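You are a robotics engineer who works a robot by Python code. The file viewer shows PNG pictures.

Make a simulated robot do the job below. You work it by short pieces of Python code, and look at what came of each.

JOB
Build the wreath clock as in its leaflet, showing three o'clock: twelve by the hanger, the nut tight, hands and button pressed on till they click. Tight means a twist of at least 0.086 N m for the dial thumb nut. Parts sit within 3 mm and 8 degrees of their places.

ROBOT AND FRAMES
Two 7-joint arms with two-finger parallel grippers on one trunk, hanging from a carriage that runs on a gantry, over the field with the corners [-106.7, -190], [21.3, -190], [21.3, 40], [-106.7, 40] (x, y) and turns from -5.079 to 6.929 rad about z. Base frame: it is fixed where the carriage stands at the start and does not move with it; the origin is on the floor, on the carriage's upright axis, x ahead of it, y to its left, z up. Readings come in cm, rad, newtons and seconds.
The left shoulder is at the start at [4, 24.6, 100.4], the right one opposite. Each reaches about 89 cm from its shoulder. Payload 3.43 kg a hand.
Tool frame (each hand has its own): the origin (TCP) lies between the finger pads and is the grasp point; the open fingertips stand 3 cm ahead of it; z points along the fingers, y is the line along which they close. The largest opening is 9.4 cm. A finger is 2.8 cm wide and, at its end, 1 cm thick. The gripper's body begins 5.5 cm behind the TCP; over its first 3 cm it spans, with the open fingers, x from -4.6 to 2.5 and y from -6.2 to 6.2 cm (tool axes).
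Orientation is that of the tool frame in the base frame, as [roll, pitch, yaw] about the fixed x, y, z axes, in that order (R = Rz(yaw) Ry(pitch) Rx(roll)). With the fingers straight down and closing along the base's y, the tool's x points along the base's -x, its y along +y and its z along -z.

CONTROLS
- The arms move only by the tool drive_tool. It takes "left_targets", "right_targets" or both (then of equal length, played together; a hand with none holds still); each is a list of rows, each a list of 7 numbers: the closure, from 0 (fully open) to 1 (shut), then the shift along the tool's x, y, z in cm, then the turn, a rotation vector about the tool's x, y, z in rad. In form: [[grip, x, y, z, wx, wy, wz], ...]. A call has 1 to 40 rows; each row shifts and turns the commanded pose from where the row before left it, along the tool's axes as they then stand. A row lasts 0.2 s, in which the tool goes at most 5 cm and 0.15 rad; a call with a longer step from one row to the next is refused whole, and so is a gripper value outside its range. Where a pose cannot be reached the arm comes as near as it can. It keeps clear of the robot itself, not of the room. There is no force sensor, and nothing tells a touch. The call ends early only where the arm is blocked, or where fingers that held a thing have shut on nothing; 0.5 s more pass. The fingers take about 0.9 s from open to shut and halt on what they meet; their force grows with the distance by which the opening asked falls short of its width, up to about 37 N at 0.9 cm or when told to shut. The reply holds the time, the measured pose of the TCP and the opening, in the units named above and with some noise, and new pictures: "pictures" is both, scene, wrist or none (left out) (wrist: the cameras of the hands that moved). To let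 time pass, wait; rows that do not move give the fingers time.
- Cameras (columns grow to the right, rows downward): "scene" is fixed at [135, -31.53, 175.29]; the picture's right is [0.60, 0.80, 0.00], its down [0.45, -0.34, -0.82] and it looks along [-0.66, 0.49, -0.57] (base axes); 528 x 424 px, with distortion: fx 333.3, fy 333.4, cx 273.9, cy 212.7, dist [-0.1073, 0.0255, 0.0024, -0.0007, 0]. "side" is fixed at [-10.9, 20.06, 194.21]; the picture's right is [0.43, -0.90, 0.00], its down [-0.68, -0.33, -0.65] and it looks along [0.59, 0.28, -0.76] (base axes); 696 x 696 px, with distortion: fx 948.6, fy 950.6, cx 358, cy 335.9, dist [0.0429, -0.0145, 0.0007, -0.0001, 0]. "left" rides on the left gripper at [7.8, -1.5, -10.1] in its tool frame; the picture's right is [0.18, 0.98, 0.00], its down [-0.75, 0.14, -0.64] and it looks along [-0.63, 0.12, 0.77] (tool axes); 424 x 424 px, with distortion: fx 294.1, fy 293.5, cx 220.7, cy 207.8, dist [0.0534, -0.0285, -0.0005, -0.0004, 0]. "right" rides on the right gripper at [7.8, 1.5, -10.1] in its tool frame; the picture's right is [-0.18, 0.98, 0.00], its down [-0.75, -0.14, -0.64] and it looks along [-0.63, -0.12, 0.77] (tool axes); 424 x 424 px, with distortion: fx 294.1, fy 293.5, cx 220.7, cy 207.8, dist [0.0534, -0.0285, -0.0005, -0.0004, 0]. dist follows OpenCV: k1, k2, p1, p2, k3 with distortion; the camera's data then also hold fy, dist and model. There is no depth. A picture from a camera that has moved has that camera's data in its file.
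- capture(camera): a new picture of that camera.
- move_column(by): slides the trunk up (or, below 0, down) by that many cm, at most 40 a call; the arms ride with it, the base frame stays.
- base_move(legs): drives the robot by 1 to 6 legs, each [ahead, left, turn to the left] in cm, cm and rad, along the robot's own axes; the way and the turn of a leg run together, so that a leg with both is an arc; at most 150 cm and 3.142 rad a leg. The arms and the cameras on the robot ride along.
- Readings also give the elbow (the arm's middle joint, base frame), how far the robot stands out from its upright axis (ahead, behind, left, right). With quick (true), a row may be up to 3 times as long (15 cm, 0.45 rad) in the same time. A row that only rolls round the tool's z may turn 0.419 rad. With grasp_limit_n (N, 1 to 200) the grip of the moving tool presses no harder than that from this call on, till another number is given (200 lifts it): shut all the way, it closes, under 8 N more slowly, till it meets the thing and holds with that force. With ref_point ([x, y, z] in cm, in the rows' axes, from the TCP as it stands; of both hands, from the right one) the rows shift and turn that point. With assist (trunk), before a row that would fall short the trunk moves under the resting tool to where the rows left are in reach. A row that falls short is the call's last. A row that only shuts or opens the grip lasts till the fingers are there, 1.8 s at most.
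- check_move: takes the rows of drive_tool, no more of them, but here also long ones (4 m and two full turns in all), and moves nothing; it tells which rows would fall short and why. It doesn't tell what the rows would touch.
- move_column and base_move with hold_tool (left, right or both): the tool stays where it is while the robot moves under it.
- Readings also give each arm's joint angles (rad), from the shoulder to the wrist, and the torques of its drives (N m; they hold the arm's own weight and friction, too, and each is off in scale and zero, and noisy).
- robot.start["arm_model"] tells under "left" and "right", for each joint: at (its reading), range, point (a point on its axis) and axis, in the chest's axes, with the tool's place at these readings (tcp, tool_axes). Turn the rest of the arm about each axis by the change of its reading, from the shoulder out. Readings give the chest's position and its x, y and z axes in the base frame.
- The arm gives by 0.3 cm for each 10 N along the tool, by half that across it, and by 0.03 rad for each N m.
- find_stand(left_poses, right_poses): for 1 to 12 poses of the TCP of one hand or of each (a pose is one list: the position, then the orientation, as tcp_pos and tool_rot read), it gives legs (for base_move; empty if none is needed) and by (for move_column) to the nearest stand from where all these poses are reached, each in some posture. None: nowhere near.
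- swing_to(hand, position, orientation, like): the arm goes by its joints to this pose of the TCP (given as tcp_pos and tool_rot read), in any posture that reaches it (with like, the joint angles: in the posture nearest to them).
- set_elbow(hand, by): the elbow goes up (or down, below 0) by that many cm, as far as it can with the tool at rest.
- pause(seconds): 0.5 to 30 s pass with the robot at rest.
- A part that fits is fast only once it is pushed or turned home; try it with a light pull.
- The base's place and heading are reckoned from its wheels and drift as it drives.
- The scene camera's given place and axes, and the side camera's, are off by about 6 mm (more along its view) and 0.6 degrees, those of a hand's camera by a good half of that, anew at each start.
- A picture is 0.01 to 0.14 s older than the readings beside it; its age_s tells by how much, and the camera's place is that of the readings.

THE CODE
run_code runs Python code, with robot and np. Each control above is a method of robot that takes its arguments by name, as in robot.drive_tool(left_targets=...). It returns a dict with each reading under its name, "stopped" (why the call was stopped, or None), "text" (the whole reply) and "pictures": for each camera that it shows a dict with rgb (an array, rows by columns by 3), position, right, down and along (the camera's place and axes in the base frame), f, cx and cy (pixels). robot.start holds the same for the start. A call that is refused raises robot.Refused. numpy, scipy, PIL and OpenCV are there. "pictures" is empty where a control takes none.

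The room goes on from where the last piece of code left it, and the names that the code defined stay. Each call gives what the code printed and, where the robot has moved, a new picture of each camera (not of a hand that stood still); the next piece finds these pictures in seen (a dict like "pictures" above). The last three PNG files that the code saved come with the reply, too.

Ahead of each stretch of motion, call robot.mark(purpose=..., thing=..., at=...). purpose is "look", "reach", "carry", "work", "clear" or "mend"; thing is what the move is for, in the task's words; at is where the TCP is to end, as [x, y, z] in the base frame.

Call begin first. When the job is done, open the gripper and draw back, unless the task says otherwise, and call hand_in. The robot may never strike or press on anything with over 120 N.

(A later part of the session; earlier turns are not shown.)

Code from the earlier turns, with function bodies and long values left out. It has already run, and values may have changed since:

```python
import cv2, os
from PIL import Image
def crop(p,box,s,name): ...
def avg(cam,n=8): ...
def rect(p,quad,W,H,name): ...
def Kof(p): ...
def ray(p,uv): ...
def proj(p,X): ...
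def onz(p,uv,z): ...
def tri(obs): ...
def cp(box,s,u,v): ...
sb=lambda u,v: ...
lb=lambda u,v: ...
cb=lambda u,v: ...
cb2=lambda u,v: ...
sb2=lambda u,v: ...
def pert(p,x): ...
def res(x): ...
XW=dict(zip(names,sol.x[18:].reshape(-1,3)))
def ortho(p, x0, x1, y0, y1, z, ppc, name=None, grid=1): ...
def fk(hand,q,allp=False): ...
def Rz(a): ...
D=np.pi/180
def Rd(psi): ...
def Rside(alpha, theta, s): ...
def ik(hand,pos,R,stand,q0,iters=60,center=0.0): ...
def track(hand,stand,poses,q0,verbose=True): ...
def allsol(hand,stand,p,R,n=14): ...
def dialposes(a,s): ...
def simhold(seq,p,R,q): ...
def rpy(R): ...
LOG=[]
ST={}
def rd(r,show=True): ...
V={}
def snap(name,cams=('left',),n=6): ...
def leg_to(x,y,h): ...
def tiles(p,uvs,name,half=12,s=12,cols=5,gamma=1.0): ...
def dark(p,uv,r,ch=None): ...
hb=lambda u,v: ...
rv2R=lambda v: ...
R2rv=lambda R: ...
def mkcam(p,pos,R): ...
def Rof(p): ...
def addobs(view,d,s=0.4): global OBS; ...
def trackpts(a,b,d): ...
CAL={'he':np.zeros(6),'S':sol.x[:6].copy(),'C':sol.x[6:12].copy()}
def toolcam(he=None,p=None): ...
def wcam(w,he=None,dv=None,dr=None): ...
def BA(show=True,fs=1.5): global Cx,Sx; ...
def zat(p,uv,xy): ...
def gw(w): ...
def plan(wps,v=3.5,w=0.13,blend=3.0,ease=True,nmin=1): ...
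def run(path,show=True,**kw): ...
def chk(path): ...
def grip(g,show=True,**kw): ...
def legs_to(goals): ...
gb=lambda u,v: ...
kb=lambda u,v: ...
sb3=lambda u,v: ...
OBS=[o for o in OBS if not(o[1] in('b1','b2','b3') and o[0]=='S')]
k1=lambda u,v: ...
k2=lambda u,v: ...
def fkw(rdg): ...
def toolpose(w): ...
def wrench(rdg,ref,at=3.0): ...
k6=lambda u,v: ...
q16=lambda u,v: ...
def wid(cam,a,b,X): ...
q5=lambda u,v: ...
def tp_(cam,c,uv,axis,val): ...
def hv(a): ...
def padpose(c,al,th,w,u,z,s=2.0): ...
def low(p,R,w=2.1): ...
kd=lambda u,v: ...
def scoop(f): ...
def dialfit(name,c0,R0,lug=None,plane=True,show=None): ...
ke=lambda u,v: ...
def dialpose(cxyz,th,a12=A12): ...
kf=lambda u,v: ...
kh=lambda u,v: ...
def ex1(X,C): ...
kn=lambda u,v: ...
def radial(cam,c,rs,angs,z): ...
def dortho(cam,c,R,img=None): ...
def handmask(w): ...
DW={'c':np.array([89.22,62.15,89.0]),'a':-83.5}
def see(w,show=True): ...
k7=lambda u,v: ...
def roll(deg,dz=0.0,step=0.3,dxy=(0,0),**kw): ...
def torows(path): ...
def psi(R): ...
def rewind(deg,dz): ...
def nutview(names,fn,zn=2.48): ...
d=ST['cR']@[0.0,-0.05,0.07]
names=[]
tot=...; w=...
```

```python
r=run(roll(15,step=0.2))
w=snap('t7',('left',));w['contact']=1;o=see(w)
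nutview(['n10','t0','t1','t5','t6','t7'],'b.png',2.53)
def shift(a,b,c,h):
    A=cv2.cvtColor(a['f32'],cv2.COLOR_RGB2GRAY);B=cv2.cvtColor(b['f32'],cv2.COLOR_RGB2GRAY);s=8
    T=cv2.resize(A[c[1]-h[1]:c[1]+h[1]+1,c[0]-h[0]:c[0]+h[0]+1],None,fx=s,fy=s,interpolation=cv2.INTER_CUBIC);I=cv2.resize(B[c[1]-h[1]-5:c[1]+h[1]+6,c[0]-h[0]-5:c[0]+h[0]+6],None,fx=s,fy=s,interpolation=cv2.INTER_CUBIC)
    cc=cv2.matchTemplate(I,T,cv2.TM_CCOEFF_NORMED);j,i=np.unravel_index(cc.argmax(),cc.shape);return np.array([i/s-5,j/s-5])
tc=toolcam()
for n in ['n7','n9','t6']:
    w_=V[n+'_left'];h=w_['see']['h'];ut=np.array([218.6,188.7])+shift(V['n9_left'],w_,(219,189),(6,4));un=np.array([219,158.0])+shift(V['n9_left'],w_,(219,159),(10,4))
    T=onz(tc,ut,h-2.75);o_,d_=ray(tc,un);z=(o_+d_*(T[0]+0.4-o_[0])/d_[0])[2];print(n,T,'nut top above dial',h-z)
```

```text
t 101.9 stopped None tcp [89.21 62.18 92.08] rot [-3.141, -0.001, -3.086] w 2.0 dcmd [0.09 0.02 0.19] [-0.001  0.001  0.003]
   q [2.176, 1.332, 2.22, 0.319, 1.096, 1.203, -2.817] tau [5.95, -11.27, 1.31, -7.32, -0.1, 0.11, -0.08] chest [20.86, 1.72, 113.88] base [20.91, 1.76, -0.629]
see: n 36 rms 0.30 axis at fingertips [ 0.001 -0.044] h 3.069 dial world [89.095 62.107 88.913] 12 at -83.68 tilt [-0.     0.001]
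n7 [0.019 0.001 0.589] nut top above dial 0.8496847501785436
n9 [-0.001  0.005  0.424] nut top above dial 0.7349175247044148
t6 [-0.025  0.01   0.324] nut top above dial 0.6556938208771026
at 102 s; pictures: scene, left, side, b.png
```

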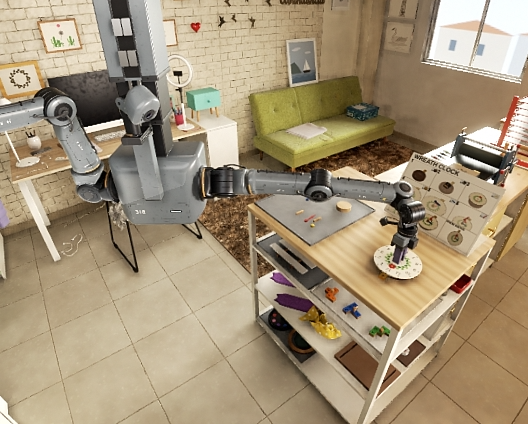

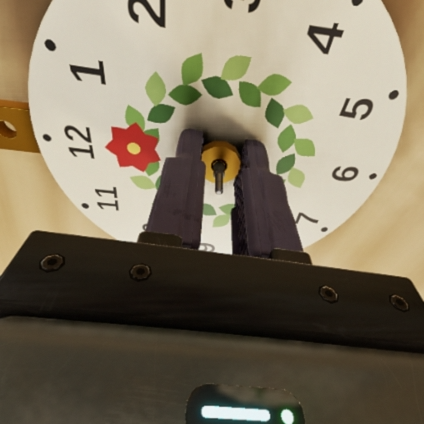

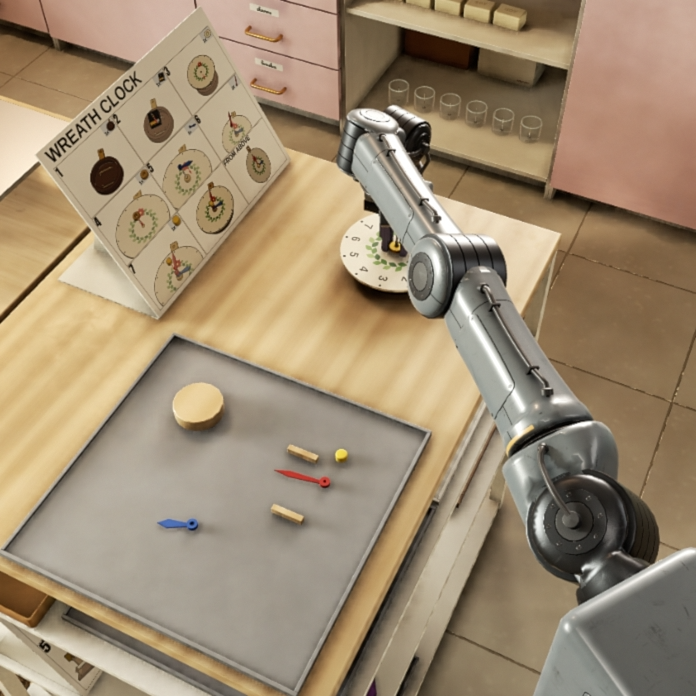

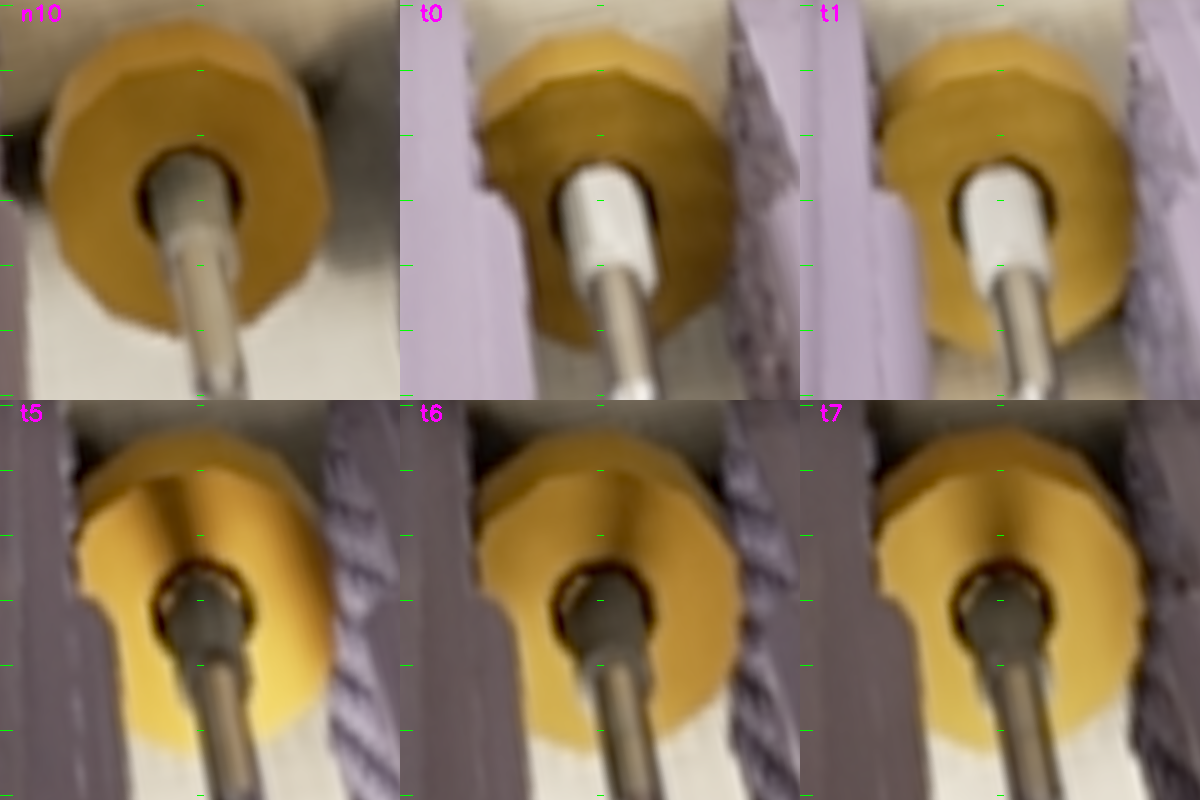

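```python
r=rewind(310,0.25)
w=snap('n11',('left',));o=see(w)
def vertex(w,zn=None):
    tc=toolcam(p=w);o=w['see'];zn=o['h']-0.02 if zn is None else zn;c=o['c']
    rs=np.linspace(0.85,1.35,101);angs=np.arange(-44,46,1.5)*D
    I=radial(tc,c,rs,angs,zn);s=(I[...,0]-I[...,2])/(I[...,0]+I[...,2]+10);g=-np.gradient(cv2.GaussianBlur(s,(9,1),2),axis=1);g=np.clip(g-0.5*g.max(1,keepdims=True),0,None);re=(g*rs).sum(1)/g.sum(1)
    A=np.c_[np.ones_like(angs),angs,angs**2,angs**3,np.cos(12*angs),np.sin(12*angs)];k=np.linalg.lstsq(A,re,rcond=None)[0];return round(np.arctan2(k[5],k[4])/12/D,1),round(np.hypot(k[4],k[5]),4)
print([(n,vertex(V[n+'_left'],3.12)) for n in ['n10','t0','t1','t2','t3','t4','t5','t6','t7','n11']])
d=ST['cR']@[o['ax3'][0]*0.7,o['ax3'][1]-0.01,o['h']-3.2]
r=run([(ST['cp']+d,ST['cR'],ST['g']),(ST['cp']+d,ST['cR'],1.0)],grasp_limit_n=15)
names=['n11'];tot=0;pv=None
for i,(a,dz) in enumerate([(75,-0.2),(75,0),(45,0),(45,0),(45,0)]):
    r=run(roll(a,dz=dz,step=0.25),show=False);tot+=a
    n='u%d'%i;w=snap(n,('left',),4);w['contact']=1;names.append(n);o=see(w);v=vertex(w)
    print(tot,'w',r['left_width'],'tau',r['left_joint torques'],'q7',r['left_joint angles'][6],'lag %.2f'%(psi(ST['R'])-psi(ST['cR'])),v)
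    if r['stopped'] or abs(r['left_joint torques'][6]+0.02)>0.085 or abs(o['a']+83.6)>1.2 or (pv is not None and abs((v[0]-pv+15)%30-15)>7): break
    pv=v[0]
nutview(names[-6:],'b.png',2.55)
```

```text
t 102.9 stopped None tcp [89.34 62.05 92.22] rot [3.14, -0.002, -3.089] w 3.08 dcmd [ 0.22 -0.11  0.08] [0.001 0.002 0.   ]
   q [2.182, 1.332, 2.218, 0.318, 1.096, 1.208, -2.819] tau [7.21, -11.99, 1.52, -8.01, -0.08, 0.26, -0.03] chest [20.86, 1.71, 113.88] base [20.91, 1.76, -0.629]
check: 15 every row is in reach
t 106.3 stopped None tcp [89.37 62.05 92.23] rot [3.14, 0.002, 2.33] w 3.08 dcmd [ 0.25 -0.11  0.09] [-0.    -0.003  0.009]
   q [2.635, 1.155, 2.36, 0.785, -0.518, 1.1, 1.206] tau [8.65, -18.67, 2.63, -7.94, -0.14, 0.16, -0.03] chest [20.94, 1.83, 113.77] base [20.91, 1.76, -0.629]
see: n 31 rms 0.25 axis at fingertips [ 0.085 -0.058] h 3.218 dial world [89.149 62.149 88.915] 12 at -82.88 tilt [0.001 0.001]
[('n10', (np.float64(1.8), np.float64(0.0146))), ('t0', (np.float64(9.4), np.float64(0.0145))), ('t1', (np.float64(9.8), np.float64(0.0133))), ('t2', (np.float64(8.7), np.float64(0.017))), ('t3', (np.float64(5.6), np.float64(0.0165))), ('t4', (np.float64(4.0), np.float64(0.0138))), ('t5', (np.float64(5.0), np.float64(0.0116))), ('t6', (np.float64(4.8), np.float64(0.0167))), ('t7', (np.float64(0.3), np.float64(0.0077))), ('n11', (np.float64(-10.3), np.float64(0.0146)))]
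t 108.5 stopped None tcp [89.19 62.05 92.05] rot [3.14, 0.002, 2.317] w 2.0 dcmd [ 0.16 -0.11 -0.07] [-0.    -0.003 -0.004]
   q [2.644, 1.155, 2.353, 0.791, -0.517, 1.098, 1.197] tau [8.54, -19.4, 2.54, -8.45, -0.04, 0.21, 0.01] chest [20.92, 1.82, 113.77] base [20.91, 1.76, -0.629]
see: n 35 rms 0.21 axis at fingertips [-0.038  0.021] h 3.091 dial world [89.103 62.112 88.817] 12 at -83.15 tilt [-0.001 -0.001]
75 w 2.0 tau [7.38, -18.29, 1.32, -8.44, -0.03, 0.25, -0.09] q7 0.367 lag -0.19 (np.float64(-6.4), np.float64(0.0273))
see: n 35 rms 0.25 axis at fingertips [ 0.007 -0.013] h 3.064 dial world [89.028 62.088 88.915] 12 at -83.77 tilt [-0.001  0.002]
150 w 2.01 tau [6.59, -15.99, -0.24, -7.47, -0.23, 0.42, -0.16] q7 -0.45 lag 0.27 (np.float64(-7.3), np.float64(0.0148))
at 112 s; pictures: scene, left, side, b.png
```

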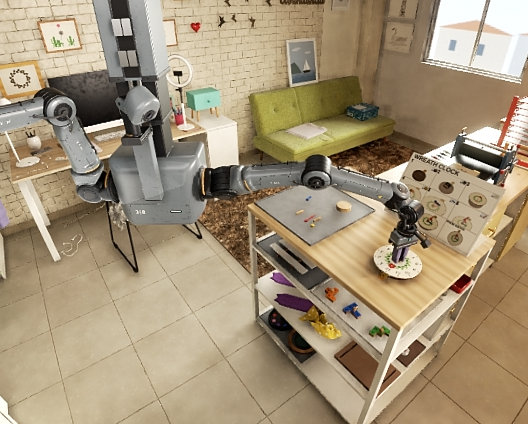

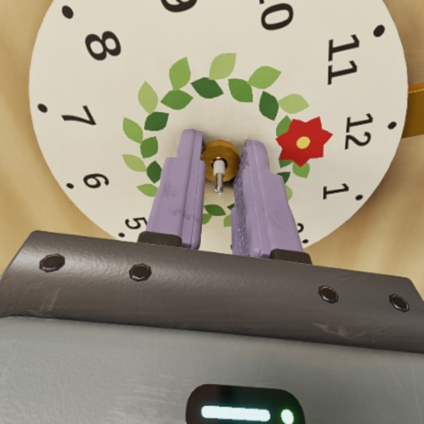

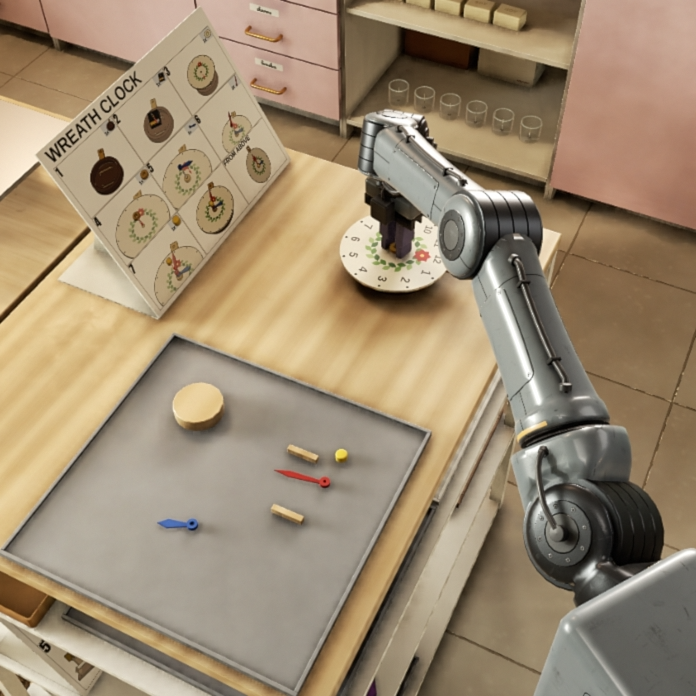

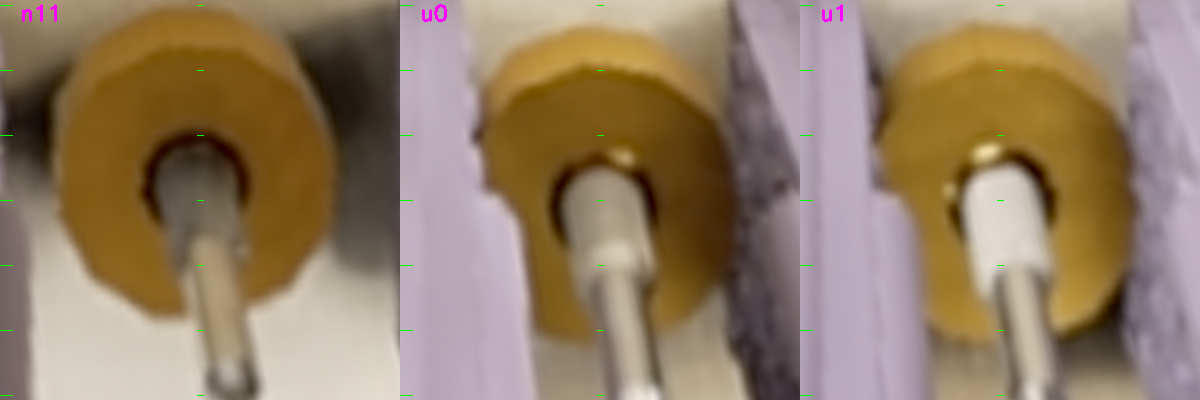

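```python
print(robot.check_move(left_targets=[[1,0,0,0,0,0,0.1]]).keys())
free=[l['left_joint torques'][6] for l in LOG if l['t']<72 and abs(abs(l['left_tool_rot'][0])-3.14)<0.02];print(np.mean(free),np.std(free),len(free))
r=run(roll(15,dz=0.1,step=0.12))
ts=[r['left_joint torques'][6]]
for i in range(2): ts.append(rd(robot.pause(seconds=0.5))['left_joint torques'][6])
print(ts)
w=snap('u2',('left','side'));w['contact']=1;o=see(w);print(vertex(w))
nutview(['u0','u1','u2'],'b.png',2.55);crop(w,(150,100,300,210),8,'a.png')
```

```text
dict_keys(['stopped', 'text', 'every row is in reach', 'pictures'])
-0.018181818181818184 0.023478493763899922 22
t 113.0 stopped None tcp [89.03 62.03 92.04] rot [-3.141, -0.001, -0.553] w 2.02 dcmd [ 0.   -0.13  0.02] [-0.    -0.001  0.006]
   q [2.424, 1.155, 1.984, 0.691, 0.773, 1.084, -0.616] tau [7.5, -16.32, 0.34, -8.12, 0.2, 0.18, -0.16] chest [20.93, 1.84, 113.77] base [20.91, 1.76, -0.629]
t 113.5 stopped None tcp [89.03 62.03 92.04] rot [-3.141, -0.001, -0.553] w 2.03 dcmd [ 0.   -0.13  0.02] [-0.    -0.001  0.006]
   q [2.424, 1.155, 1.984, 0.689, 0.773, 1.086, -0.616] tau [7.68, -16.69, 0.46, -7.81, 0.1, 0.2, -0.09] chest [20.93, 1.83, 113.77] base [20.91, 1.76, -0.629]
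t 114.0 stopped None tcp [89.03 62.03 92.04] rot [-3.141, -0.001, -0.554] w 2.03 dcmd [ 0.   -0.13  0.02] [-0.    -0.001  0.005]
   q [2.424, 1.155, 1.986, 0.689, 0.773, 1.084, -0.616] tau [7.32, -16.83, 0.51, -7.84, 0.1, 0.15, -0.14] chest [20.92, 1.83, 113.77] base [20.91, 1.76, -0.629]
[-0.16, -0.09, -0.14]
see: n 36 rms 0.26 axis at fingertips [ 0.022 -0.002] h 3.074 dial world [88.997 62.076 88.938] 12 at -86.64 tilt [-0.001  0.004]
(np.float64(-12.9), np.float64(0.0149))
at 114 s; pictures: scene, left, side, b.png, a.png
```

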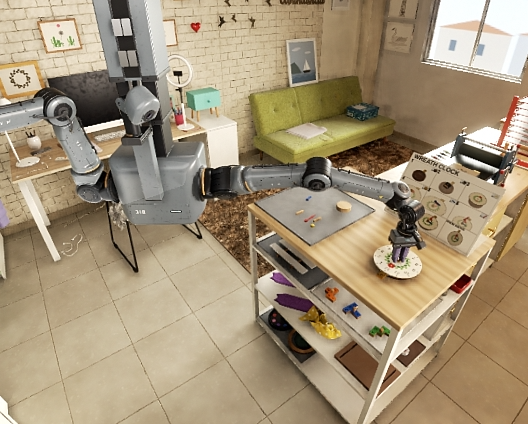

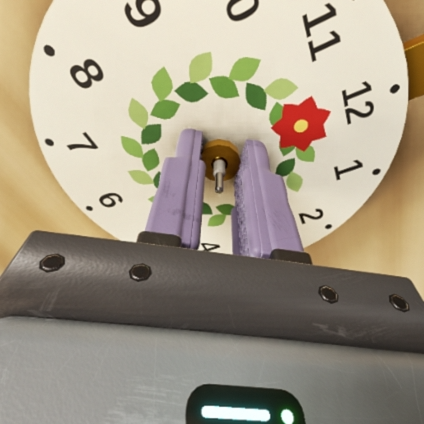

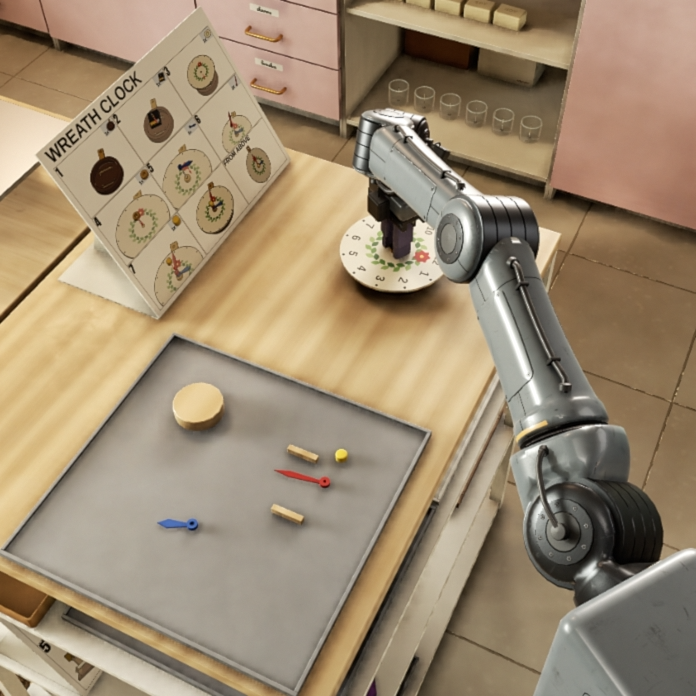

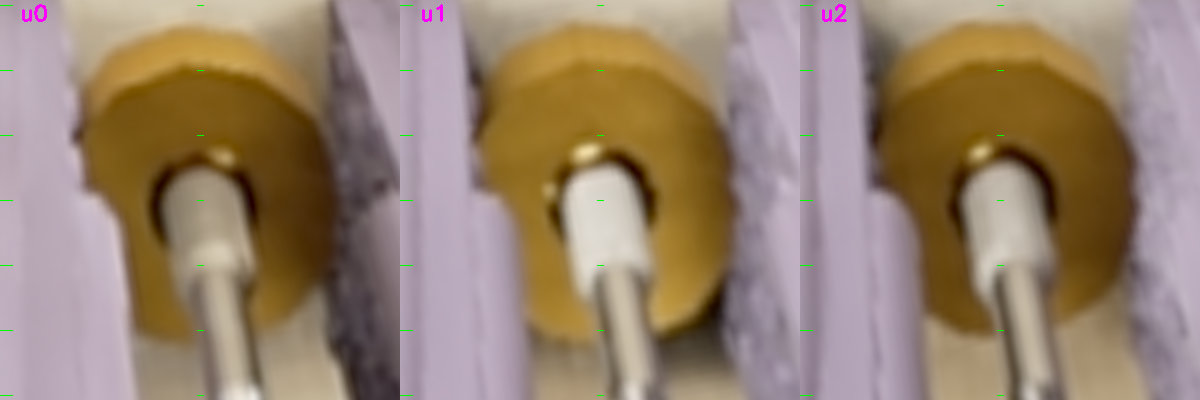

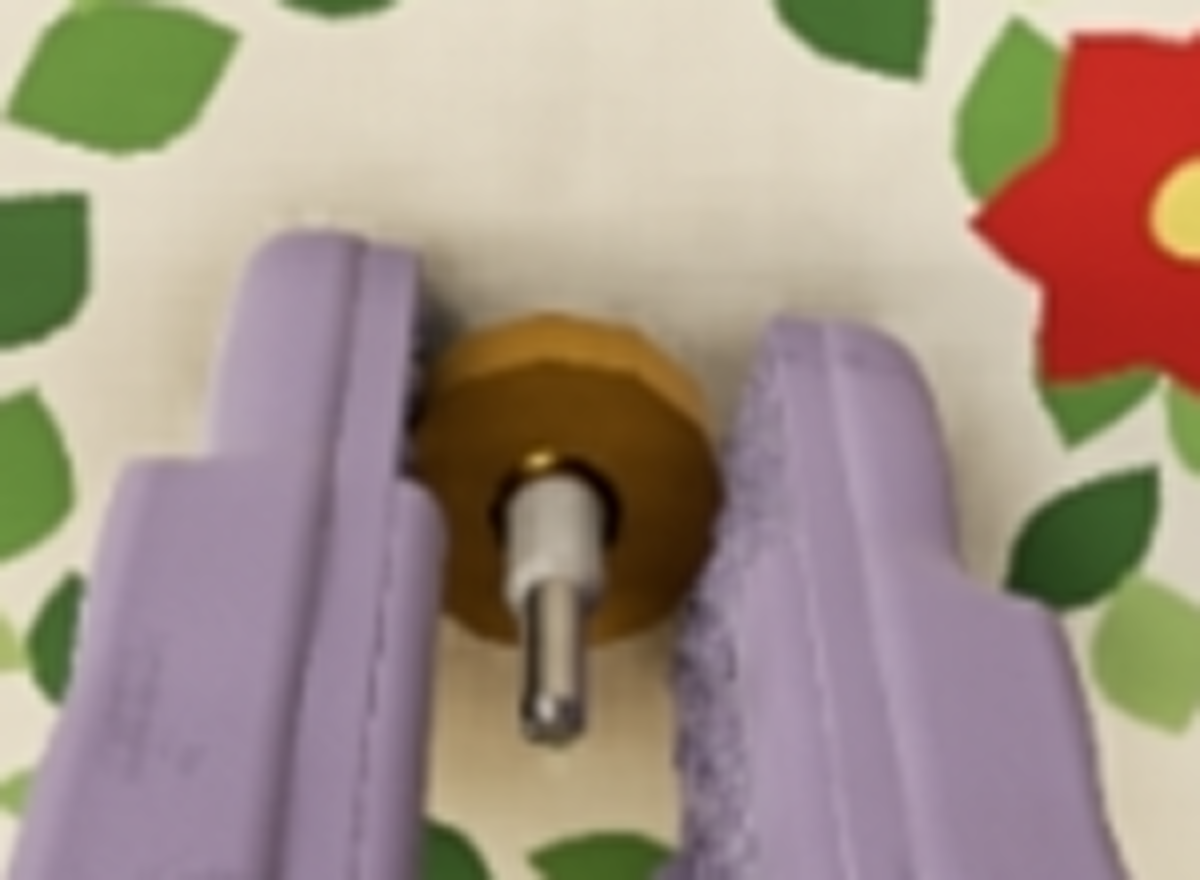

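```python
DW.update(c=np.array([89.03,62.08,88.92]),a=-86.6)
p=ST['cp']+[0.0,-0.06,-0.45]
r=run([(ST['cp'],ST['cR'],1.0),(ST['cp']+[0,-0.03,-0.2],ST['cR'],1.0),(p,ST['cR'],1.0)]+[(p,ST['cR']@Rz(a*D),1.0) for a in (4,10,16,20)],grasp_limit_n=30)
print(wrench(r,V['u2_left']['rd']))
rd(robot.pause(seconds=0.5))
w=snap('u3',('left','side'));w['contact']=1;o=see(w);print(vertex(w))
nutview(['u1','u2','u3'],'b.png',2.55)
```

```text
t 115.6 stopped None tcp [89.12 62.08 91.95] rot [3.139, 0.002, -0.897] w 2.08 dcmd [ 0.09 -0.02  0.38] [-0.     0.003  0.011]
   q [2.365, 1.194, 2.004, 0.6, 0.892, 1.094, -0.845] tau [6.1, -12.45, 1.56, -6.43, -0.21, -0.74, -0.25] chest [20.93, 1.86, 113.78] base [20.91, 1.76, -0.629]
[-4.183 -1.588 10.421]
t 116.1 stopped None tcp [89.12 62.08 91.95] rot [3.14, 0.002, -0.898] w 2.05 dcmd [ 0.09 -0.02  0.38] [0.001 0.002 0.01 ]
   q [2.363, 1.194, 2.004, 0.6, 0.892, 1.094, -0.846] tau [6.25, -12.57, 1.2, -6.37, -0.21, -0.63, -0.23] chest [20.94, 1.86, 113.77] base [20.91, 1.76, -0.629]
see: n 34 rms 0.27 axis at fingertips [-0.014  0.011] h 3.067 dial world [89.049 62.13  88.854] 12 at -87.37 tilt [-0.001  0.   ]
(np.float64(3.3), np.float64(0.0175))
at 116 s; pictures: scene, left, side, b.png
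```

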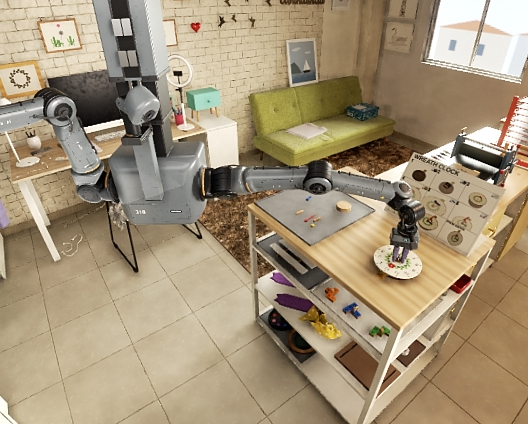

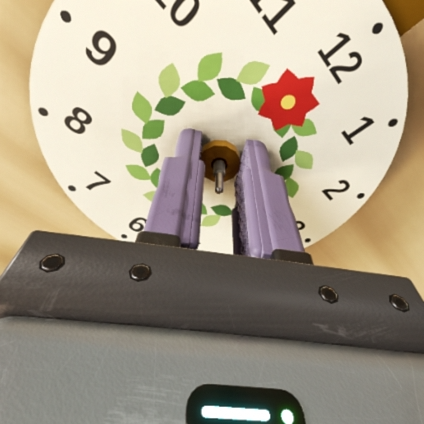

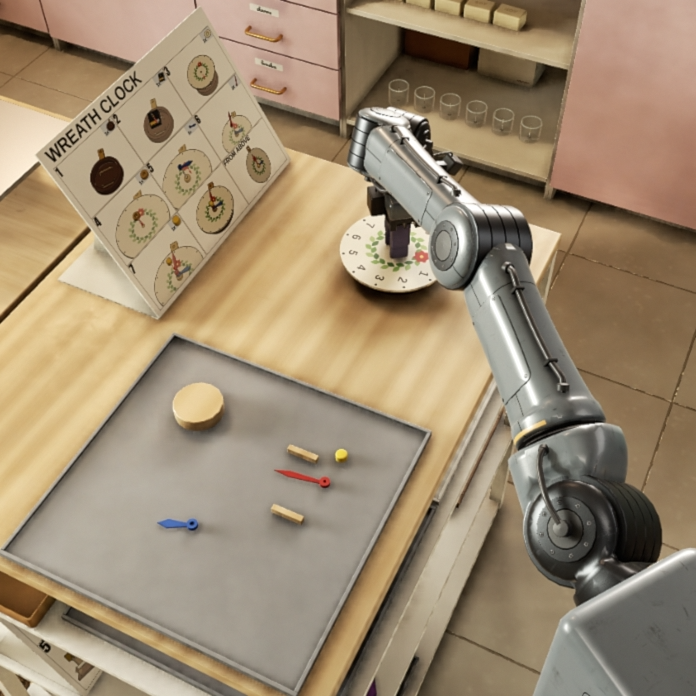

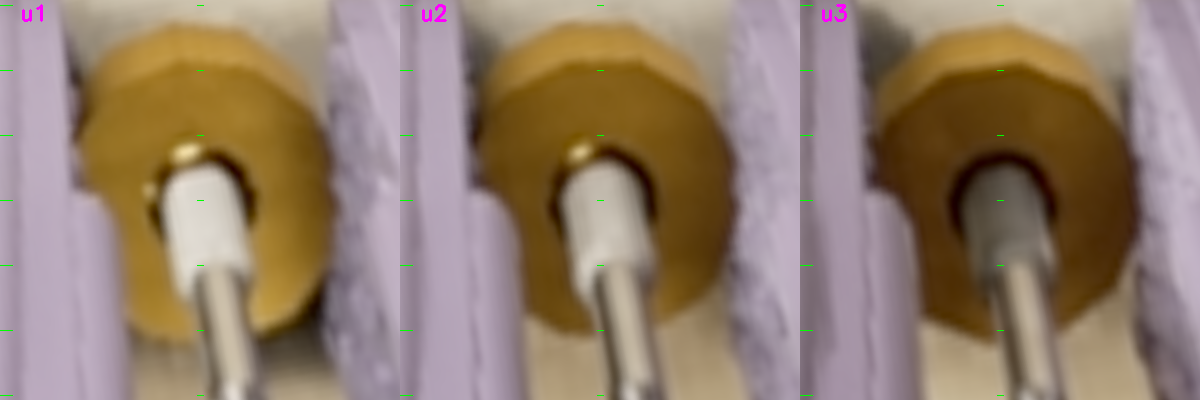

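```python
robot.mark(purpose='clear',thing='dial thumb nut',at=[89.05,62.1,96.5])
p=np.array([89.05,62.12,92.05]);Rk=ST['cR']@Rz(-0.008);g=gw(3.1)
r=run([(p,Rk,1.0),(p,Rk,g)])
assert r['left_width']>2.7
r=run(plan([([89.05,62.1,96.5],None,None)],v=2.0))
w=snap('v0',('left','side'));o=see(w);crop(w,(120,0,424,230),4,'a.png')
BL=XW['blue'].copy()
path=plan([([BL[0]+5,BL[1],96.0],Rd(113),None),([BL[0],BL[1],93.2],Rd(112),None)],blend=2.0);t=chk(path)
chk(plan([([BL[0]+5,BL[1],96.0],Rd(113),None),([BL[0],BL[1],93.2],Rd(112),None),([BL[0],BL[1],89.6],None,None)],blend=2.0))
```

```text
t 117.0 stopped None tcp [89.06 62.1  92.14] rot [-3.141, 0.002, -0.898] w 3.08 dcmd [ 0.01 -0.02  0.09] [0.002 0.001 0.002]
   q [2.37, 1.189, 1.991, 0.607, 0.899, 1.087, -0.843] tau [8.2, -14.77, 0.92, -7.66, -0.03, 0.32, -0.07] chest [20.93, 1.83, 113.77] base [20.91, 1.76, -0.629]
t 118.8 stopped None tcp [89.04 62.01 96.38] rot [-3.141, 0.002, -0.898] w 3.08 dcmd [-0.01 -0.09 -0.12] [0.002 0.001 0.002]
   q [2.512, 1.154, 1.908, 0.599, 0.927, 1.175, -0.819] tau [7.15, -16.96, 0.9, -7.62, -0.1, 0.07, -0.02] chest [20.93, 1.83, 113.77] base [20.91, 1.76, -0.629]
see: n 37 rms 0.21 axis at fingertips [-0.14  -0.048] h 7.552 dial world [88.947 62.145 88.855] 12 at -87.09 tilt [0. 0.]
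check: 18 every row is in reach
check: 19 every row is in reach
at 119 s; pictures: scene, left, side, a.png
```

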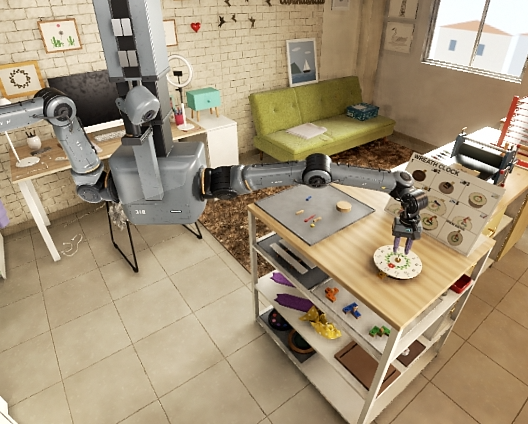

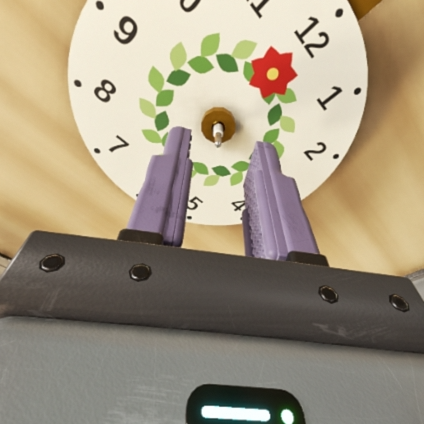

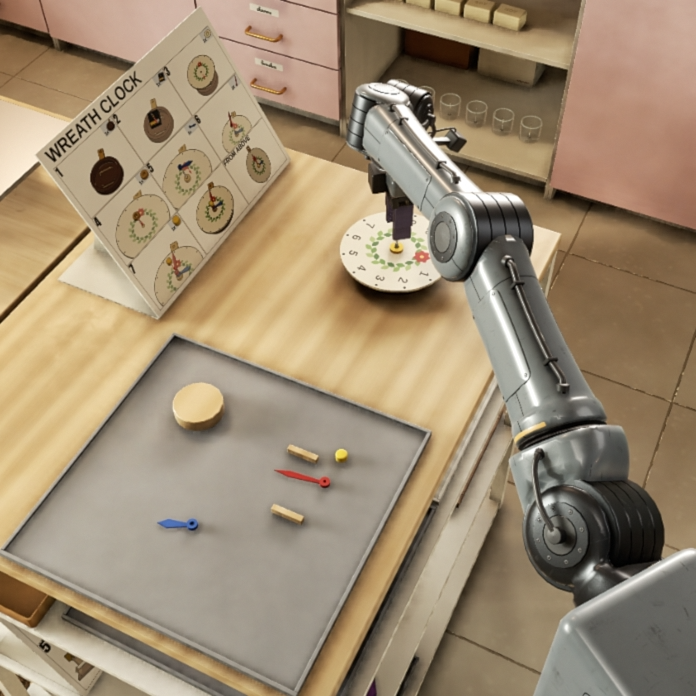

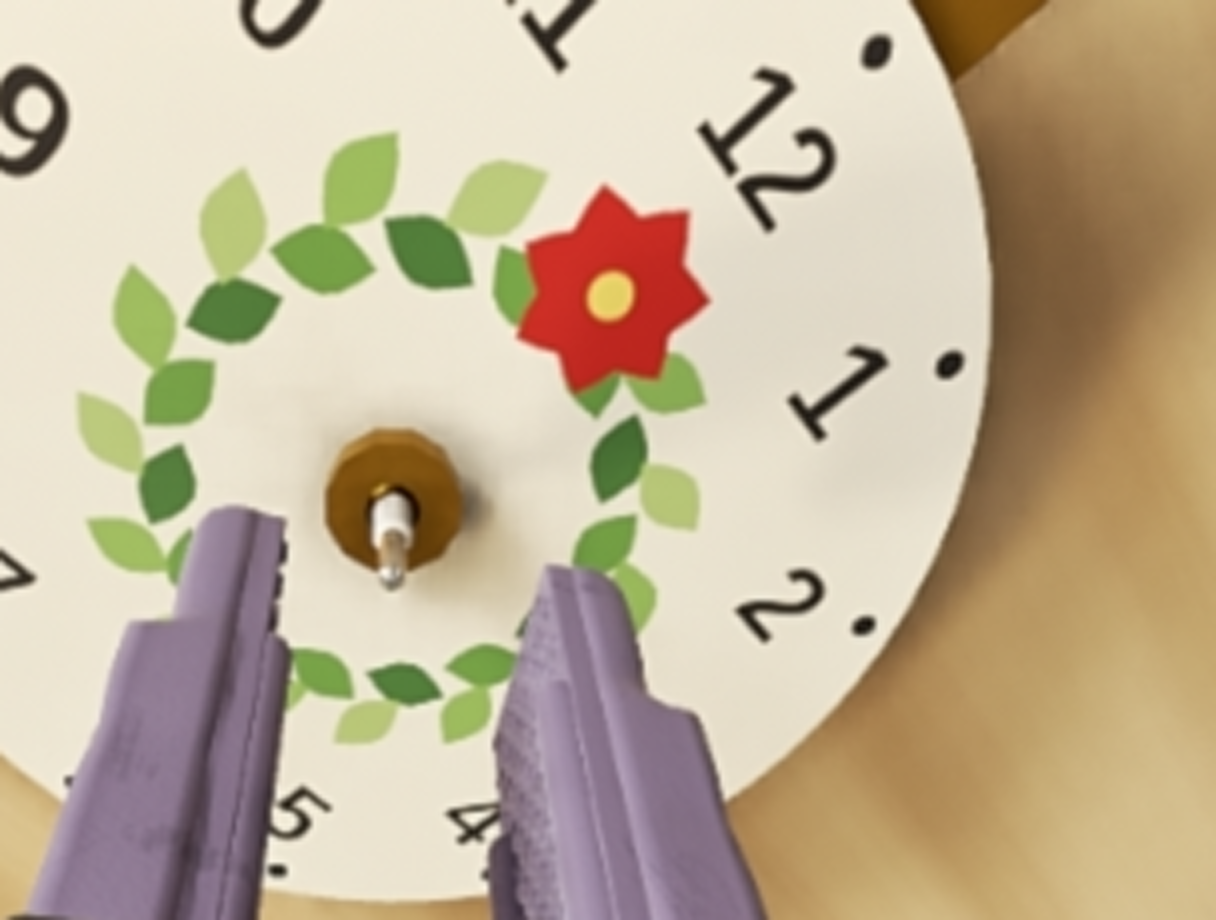

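```python
DW.update(c=np.array([88.99,62.13,88.9]),a=-87.15)
robot.mark(purpose='reach',thing='hour hand (blue)',at=[float(BL[0]),float(BL[1]),89.7])
r=run(path);print(r['left_elbow'])
w=snap('b0',('left','side','scene'));crop(w,(150,90,290,230),8,'a.png');crop(V['b0_side'],(325,185,485,305),8,'b.png')
```

```text
t 123.0 stopped None tcp [34.22 65.35 93.15] rot [3.141, 0.006, -1.188] w 3.08 dcmd [ 0.2  -0.34 -0.05] [ 0.005  0.003 -0.001]
   q [2.972, 1.319, 0.243, 1.745, 1.456, 0.23, -2.272] tau [-9.32, -15.48, -6.07, -1.87, -0.16, 0.27, 0.0] chest [20.98, 1.78, 113.86] base [20.91, 1.76, -0.629]
[56.36, 47.36, 121.84]
at 123 s; pictures: scene, left, side, a.png, b.png
```

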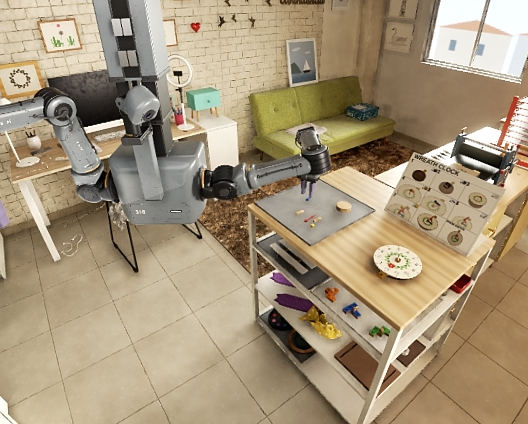

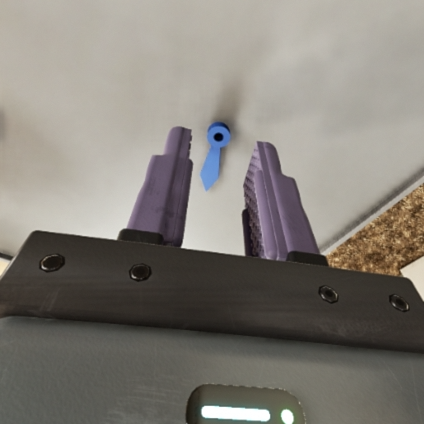

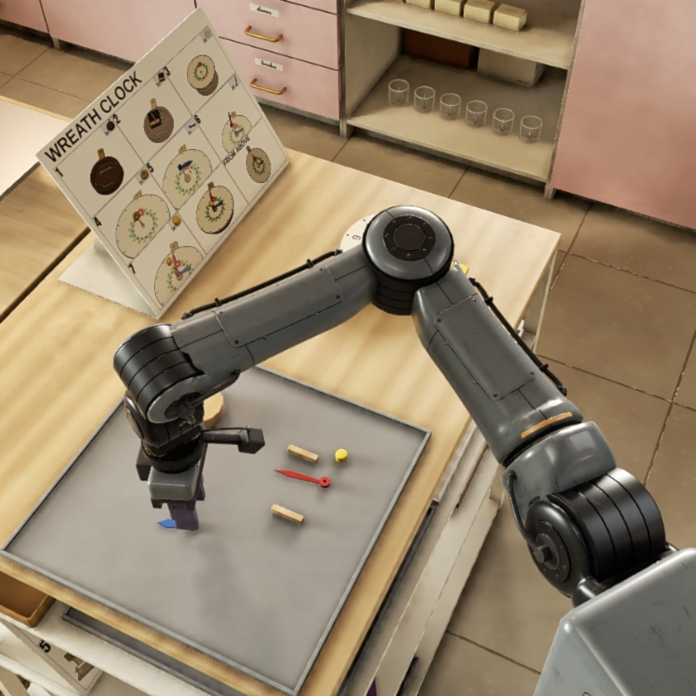

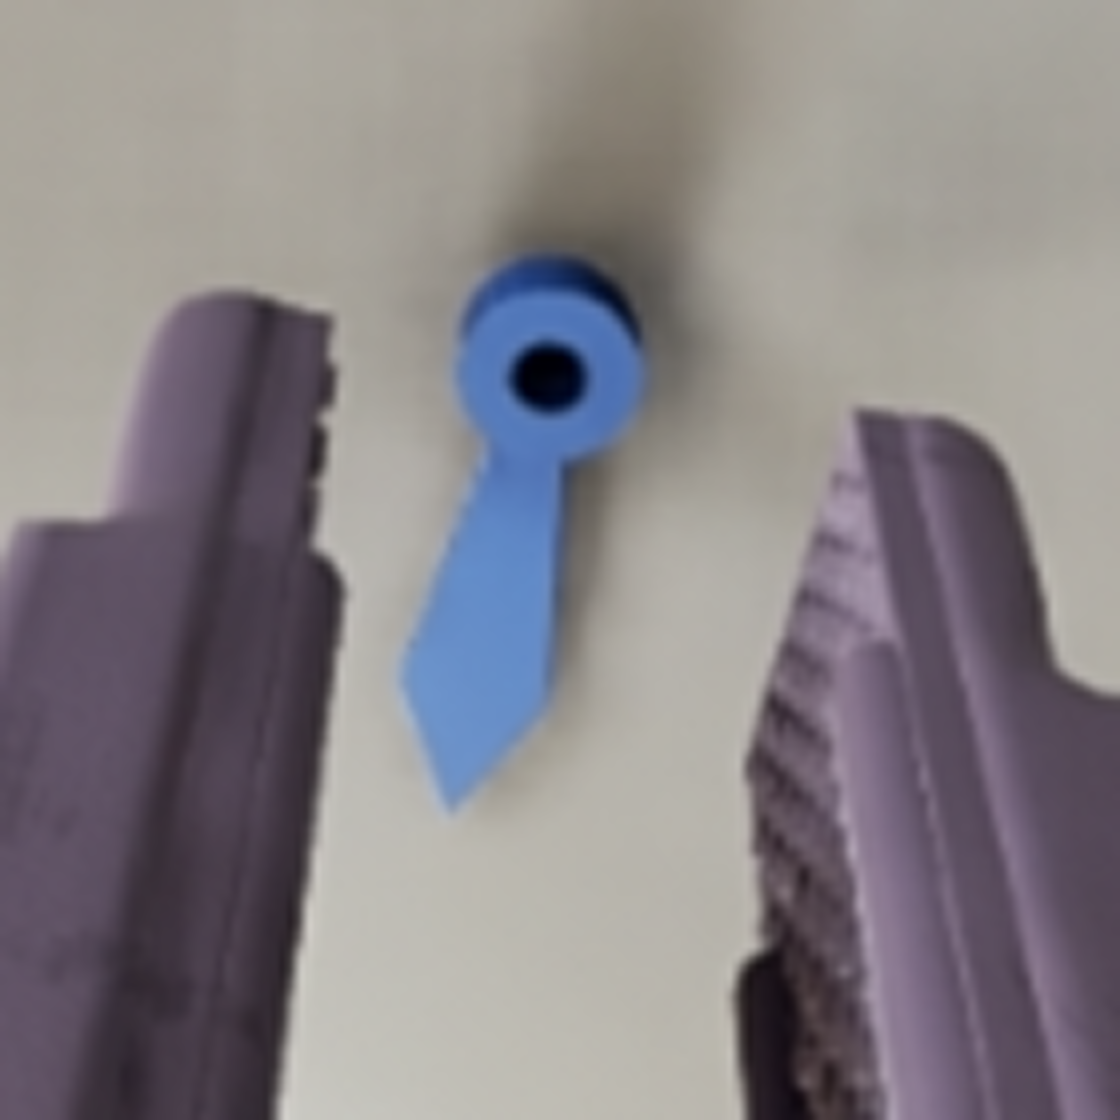

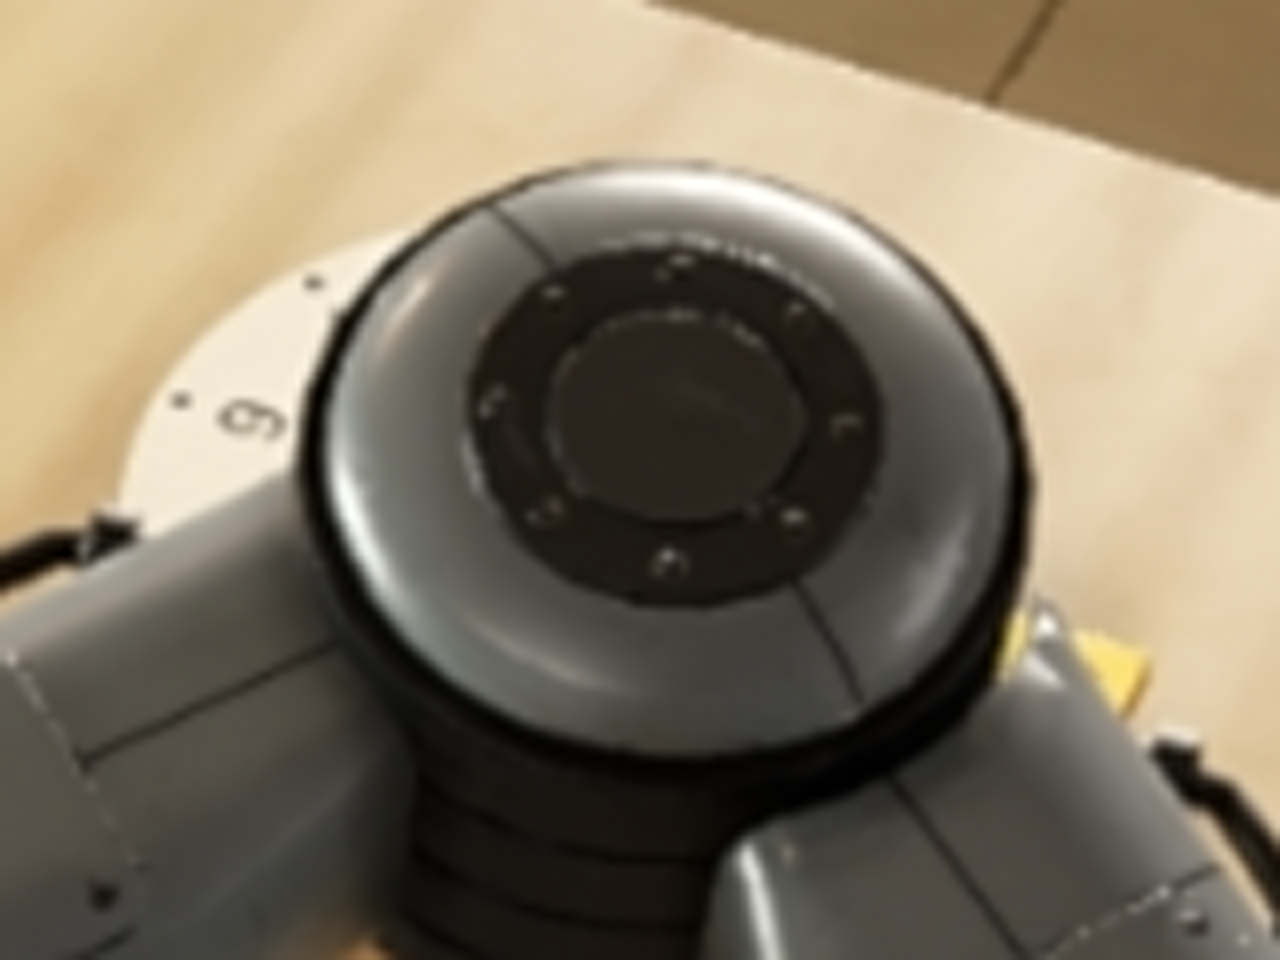

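```python
B0=V['b0_left'];kq=lambda u,v:cp((150,90),8,u,v)
addobs('b0_left',{'blue':dark(B0,kq(548,377),7.5),'bluetip':kq(450,820),'bw1':kq(399,678),'bw2':kq(550,702)})
addobs('S',{'bw1':sb(232,793),'bw2':sb(238,754)});addobs('s_left',{'bw1':lb(1021,348),'bw2':lb(1019,396)})
BA(['blue','bluetip','bw1','bw2','red','redtip','nut'])
cw=CAL['cams']['b0_left'];BL=XW['blue'].copy()
t=onz(cw,kq(550,290),BL[2]);print('hub h',BL[2]-zat(cw,kq(550,253),t),'r',np.linalg.norm(t-BL),'hole',wid(cw,kq(508,377),kq(589,377),BL),'dia',wid(cw,kq(456,377),kq(645,377),BL))
d=XW['bluetip']-BL;print(np.arctan2(d[1],d[0])/D,cw['TR'].T@(BL-cw['TP']),cw['TP'])
```

```text
cost 168.3 n 323 he [ 0.032  0.053 -0.251] [-0.003 -0.006 -0.005] sd [0.028 0.03  0.042 0.001 0.001 0.001]
S [-0.707 -0.585  0.241  0.003  0.002  0.003] C [-0.733  0.58  -0.662 -0.001 -0.005 -0.01 ] drift [ 0.062 -0.039  0.001  0.078 -0.052  0.001]
fing [ 1.3 -0.3  1.2  0.8 -1.6 -1.4 -2.2 -0.3  1.1 -0.4 -0.8 -0.6  1.4 -0.  -1.2 -0.9]
   b0_left [-0.01   0.032  0.014 -0.     0.     0.   ]
   c0_left [ 0.027 -0.022  0.012 -0.    -0.     0.   ]
   c1_left [-0.025 -0.013 -0.029  0.     0.     0.   ]
   c2_left [ 0.025 -0.029 -0.014 -0.    -0.    -0.   ]
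   c5_left [-0.08   0.035 -0.001  0.    -0.     0.   ]
   c6_left [-0.007  0.049  0.025  0.     0.    -0.   ]
   d0_left [-0.004 -0.017 -0.011  0.     0.001  0.   ]
   d1_left [ 0.011 -0.004  0.003 -0.    -0.    -0.001]
   d3_left [ 0.028 -0.019 -0.009 -0.     0.    -0.   ]
   g0_left [ 0.007  0.018 -0.03  -0.     0.     0.   ]
   g2_left [-0.038 -0.023 -0.005 -0.     0.     0.   ]
   g3_left [-0.003  0.007  0.     0.     0.     0.   ]
   h0_left [-0.    -0.007  0.009  0.    -0.    -0.   ]
   h1_left [-0.013 -0.004  0.014  0.     0.    -0.   ]
   h3_left [ 0.029  0.003 -0.003 -0.    -0.001 -0.   ]
   n0_left [-0.008  0.011  0.005  0.     0.     0.   ]
   n1_left [ 0.032 -0.017  0.021 -0.    -0.     0.   ]
   s_left [ 0.014  0.01   0.002  0.    -0.     0.001]
blue [34.014 65.676 87.145] [0.03 0.04 0.08]
bluetip [32.348 69.899 86.795] [0.07 0.13 0.19]
bw1 [32.899 69.991 84.47 ] [0.07 0.14 0.21]
bw2 [32.927 67.409 88.618] [0.08 0.14 0.16]
nut [42.2   50.035 87.189] [0.04 0.03 0.06]
red [46.857 53.261 87.206] [0.05 0.02 0.06]
redtip [45.834 60.389 86.616] [0.18 0.09 0.26]
hub h 0.6302748020800948 r 0.6977034825679911 hole 0.6101078467818647 dia 1.422936788615621
111.52646343945483 [-0.269 -0.007  5.988] [34.125 65.397 93.131]
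at 123 s; pictures: none, as the robot has not moved
```

```python
OBS=[o for o in OBS if o[1] not in('bw1','bw2')]
import io,contextlib
with contextlib.redirect_stdout(io.StringIO()): BA([])
BL=XW['blue'].copy();print(CAL['he'],BL);tc=toolcam()
r=run(plan([([BL[0],BL[1],89.68],Rd(111.7),gw(2.7))],v=1.2))
w=snap('b1',('left',));p,R=toolpose(w);print(p,R[:,2])
u=dark(w,proj(tc,R.T@(BL-p))[0],9);print(u,onz(tc,u,p[2]-BL[2]),R.T@(BL-p))
crop(w,(150,100,300,240),8,'a.png')
```

```text
[ 0.039  0.061 -0.243 -0.003 -0.006 -0.005] [34.012 65.677 87.136]
t 124.3 stopped None tcp [34.08 65.7  89.61] rot [3.141, 0.006, -1.188] w 2.77 dcmd [ 0.07  0.02 -0.07] [0.005 0.003 0.004]
   q [2.964, 1.395, 0.284, 1.724, 1.436, 0.154, -2.26] tau [-9.13, -15.37, -6.48, -1.56, -0.05, 0.21, 0.0] chest [20.96, 1.78, 113.86] base [20.91, 1.76, -0.629]
[33.996 65.679 89.594] [-0.003  0.004 -1.   ]
(219.21055512702816, 164.89316076101804) [-0.029  0.026  2.459] [ 0.02  -0.017  2.458]
at 124 s; pictures: scene, left, side, a.png
```

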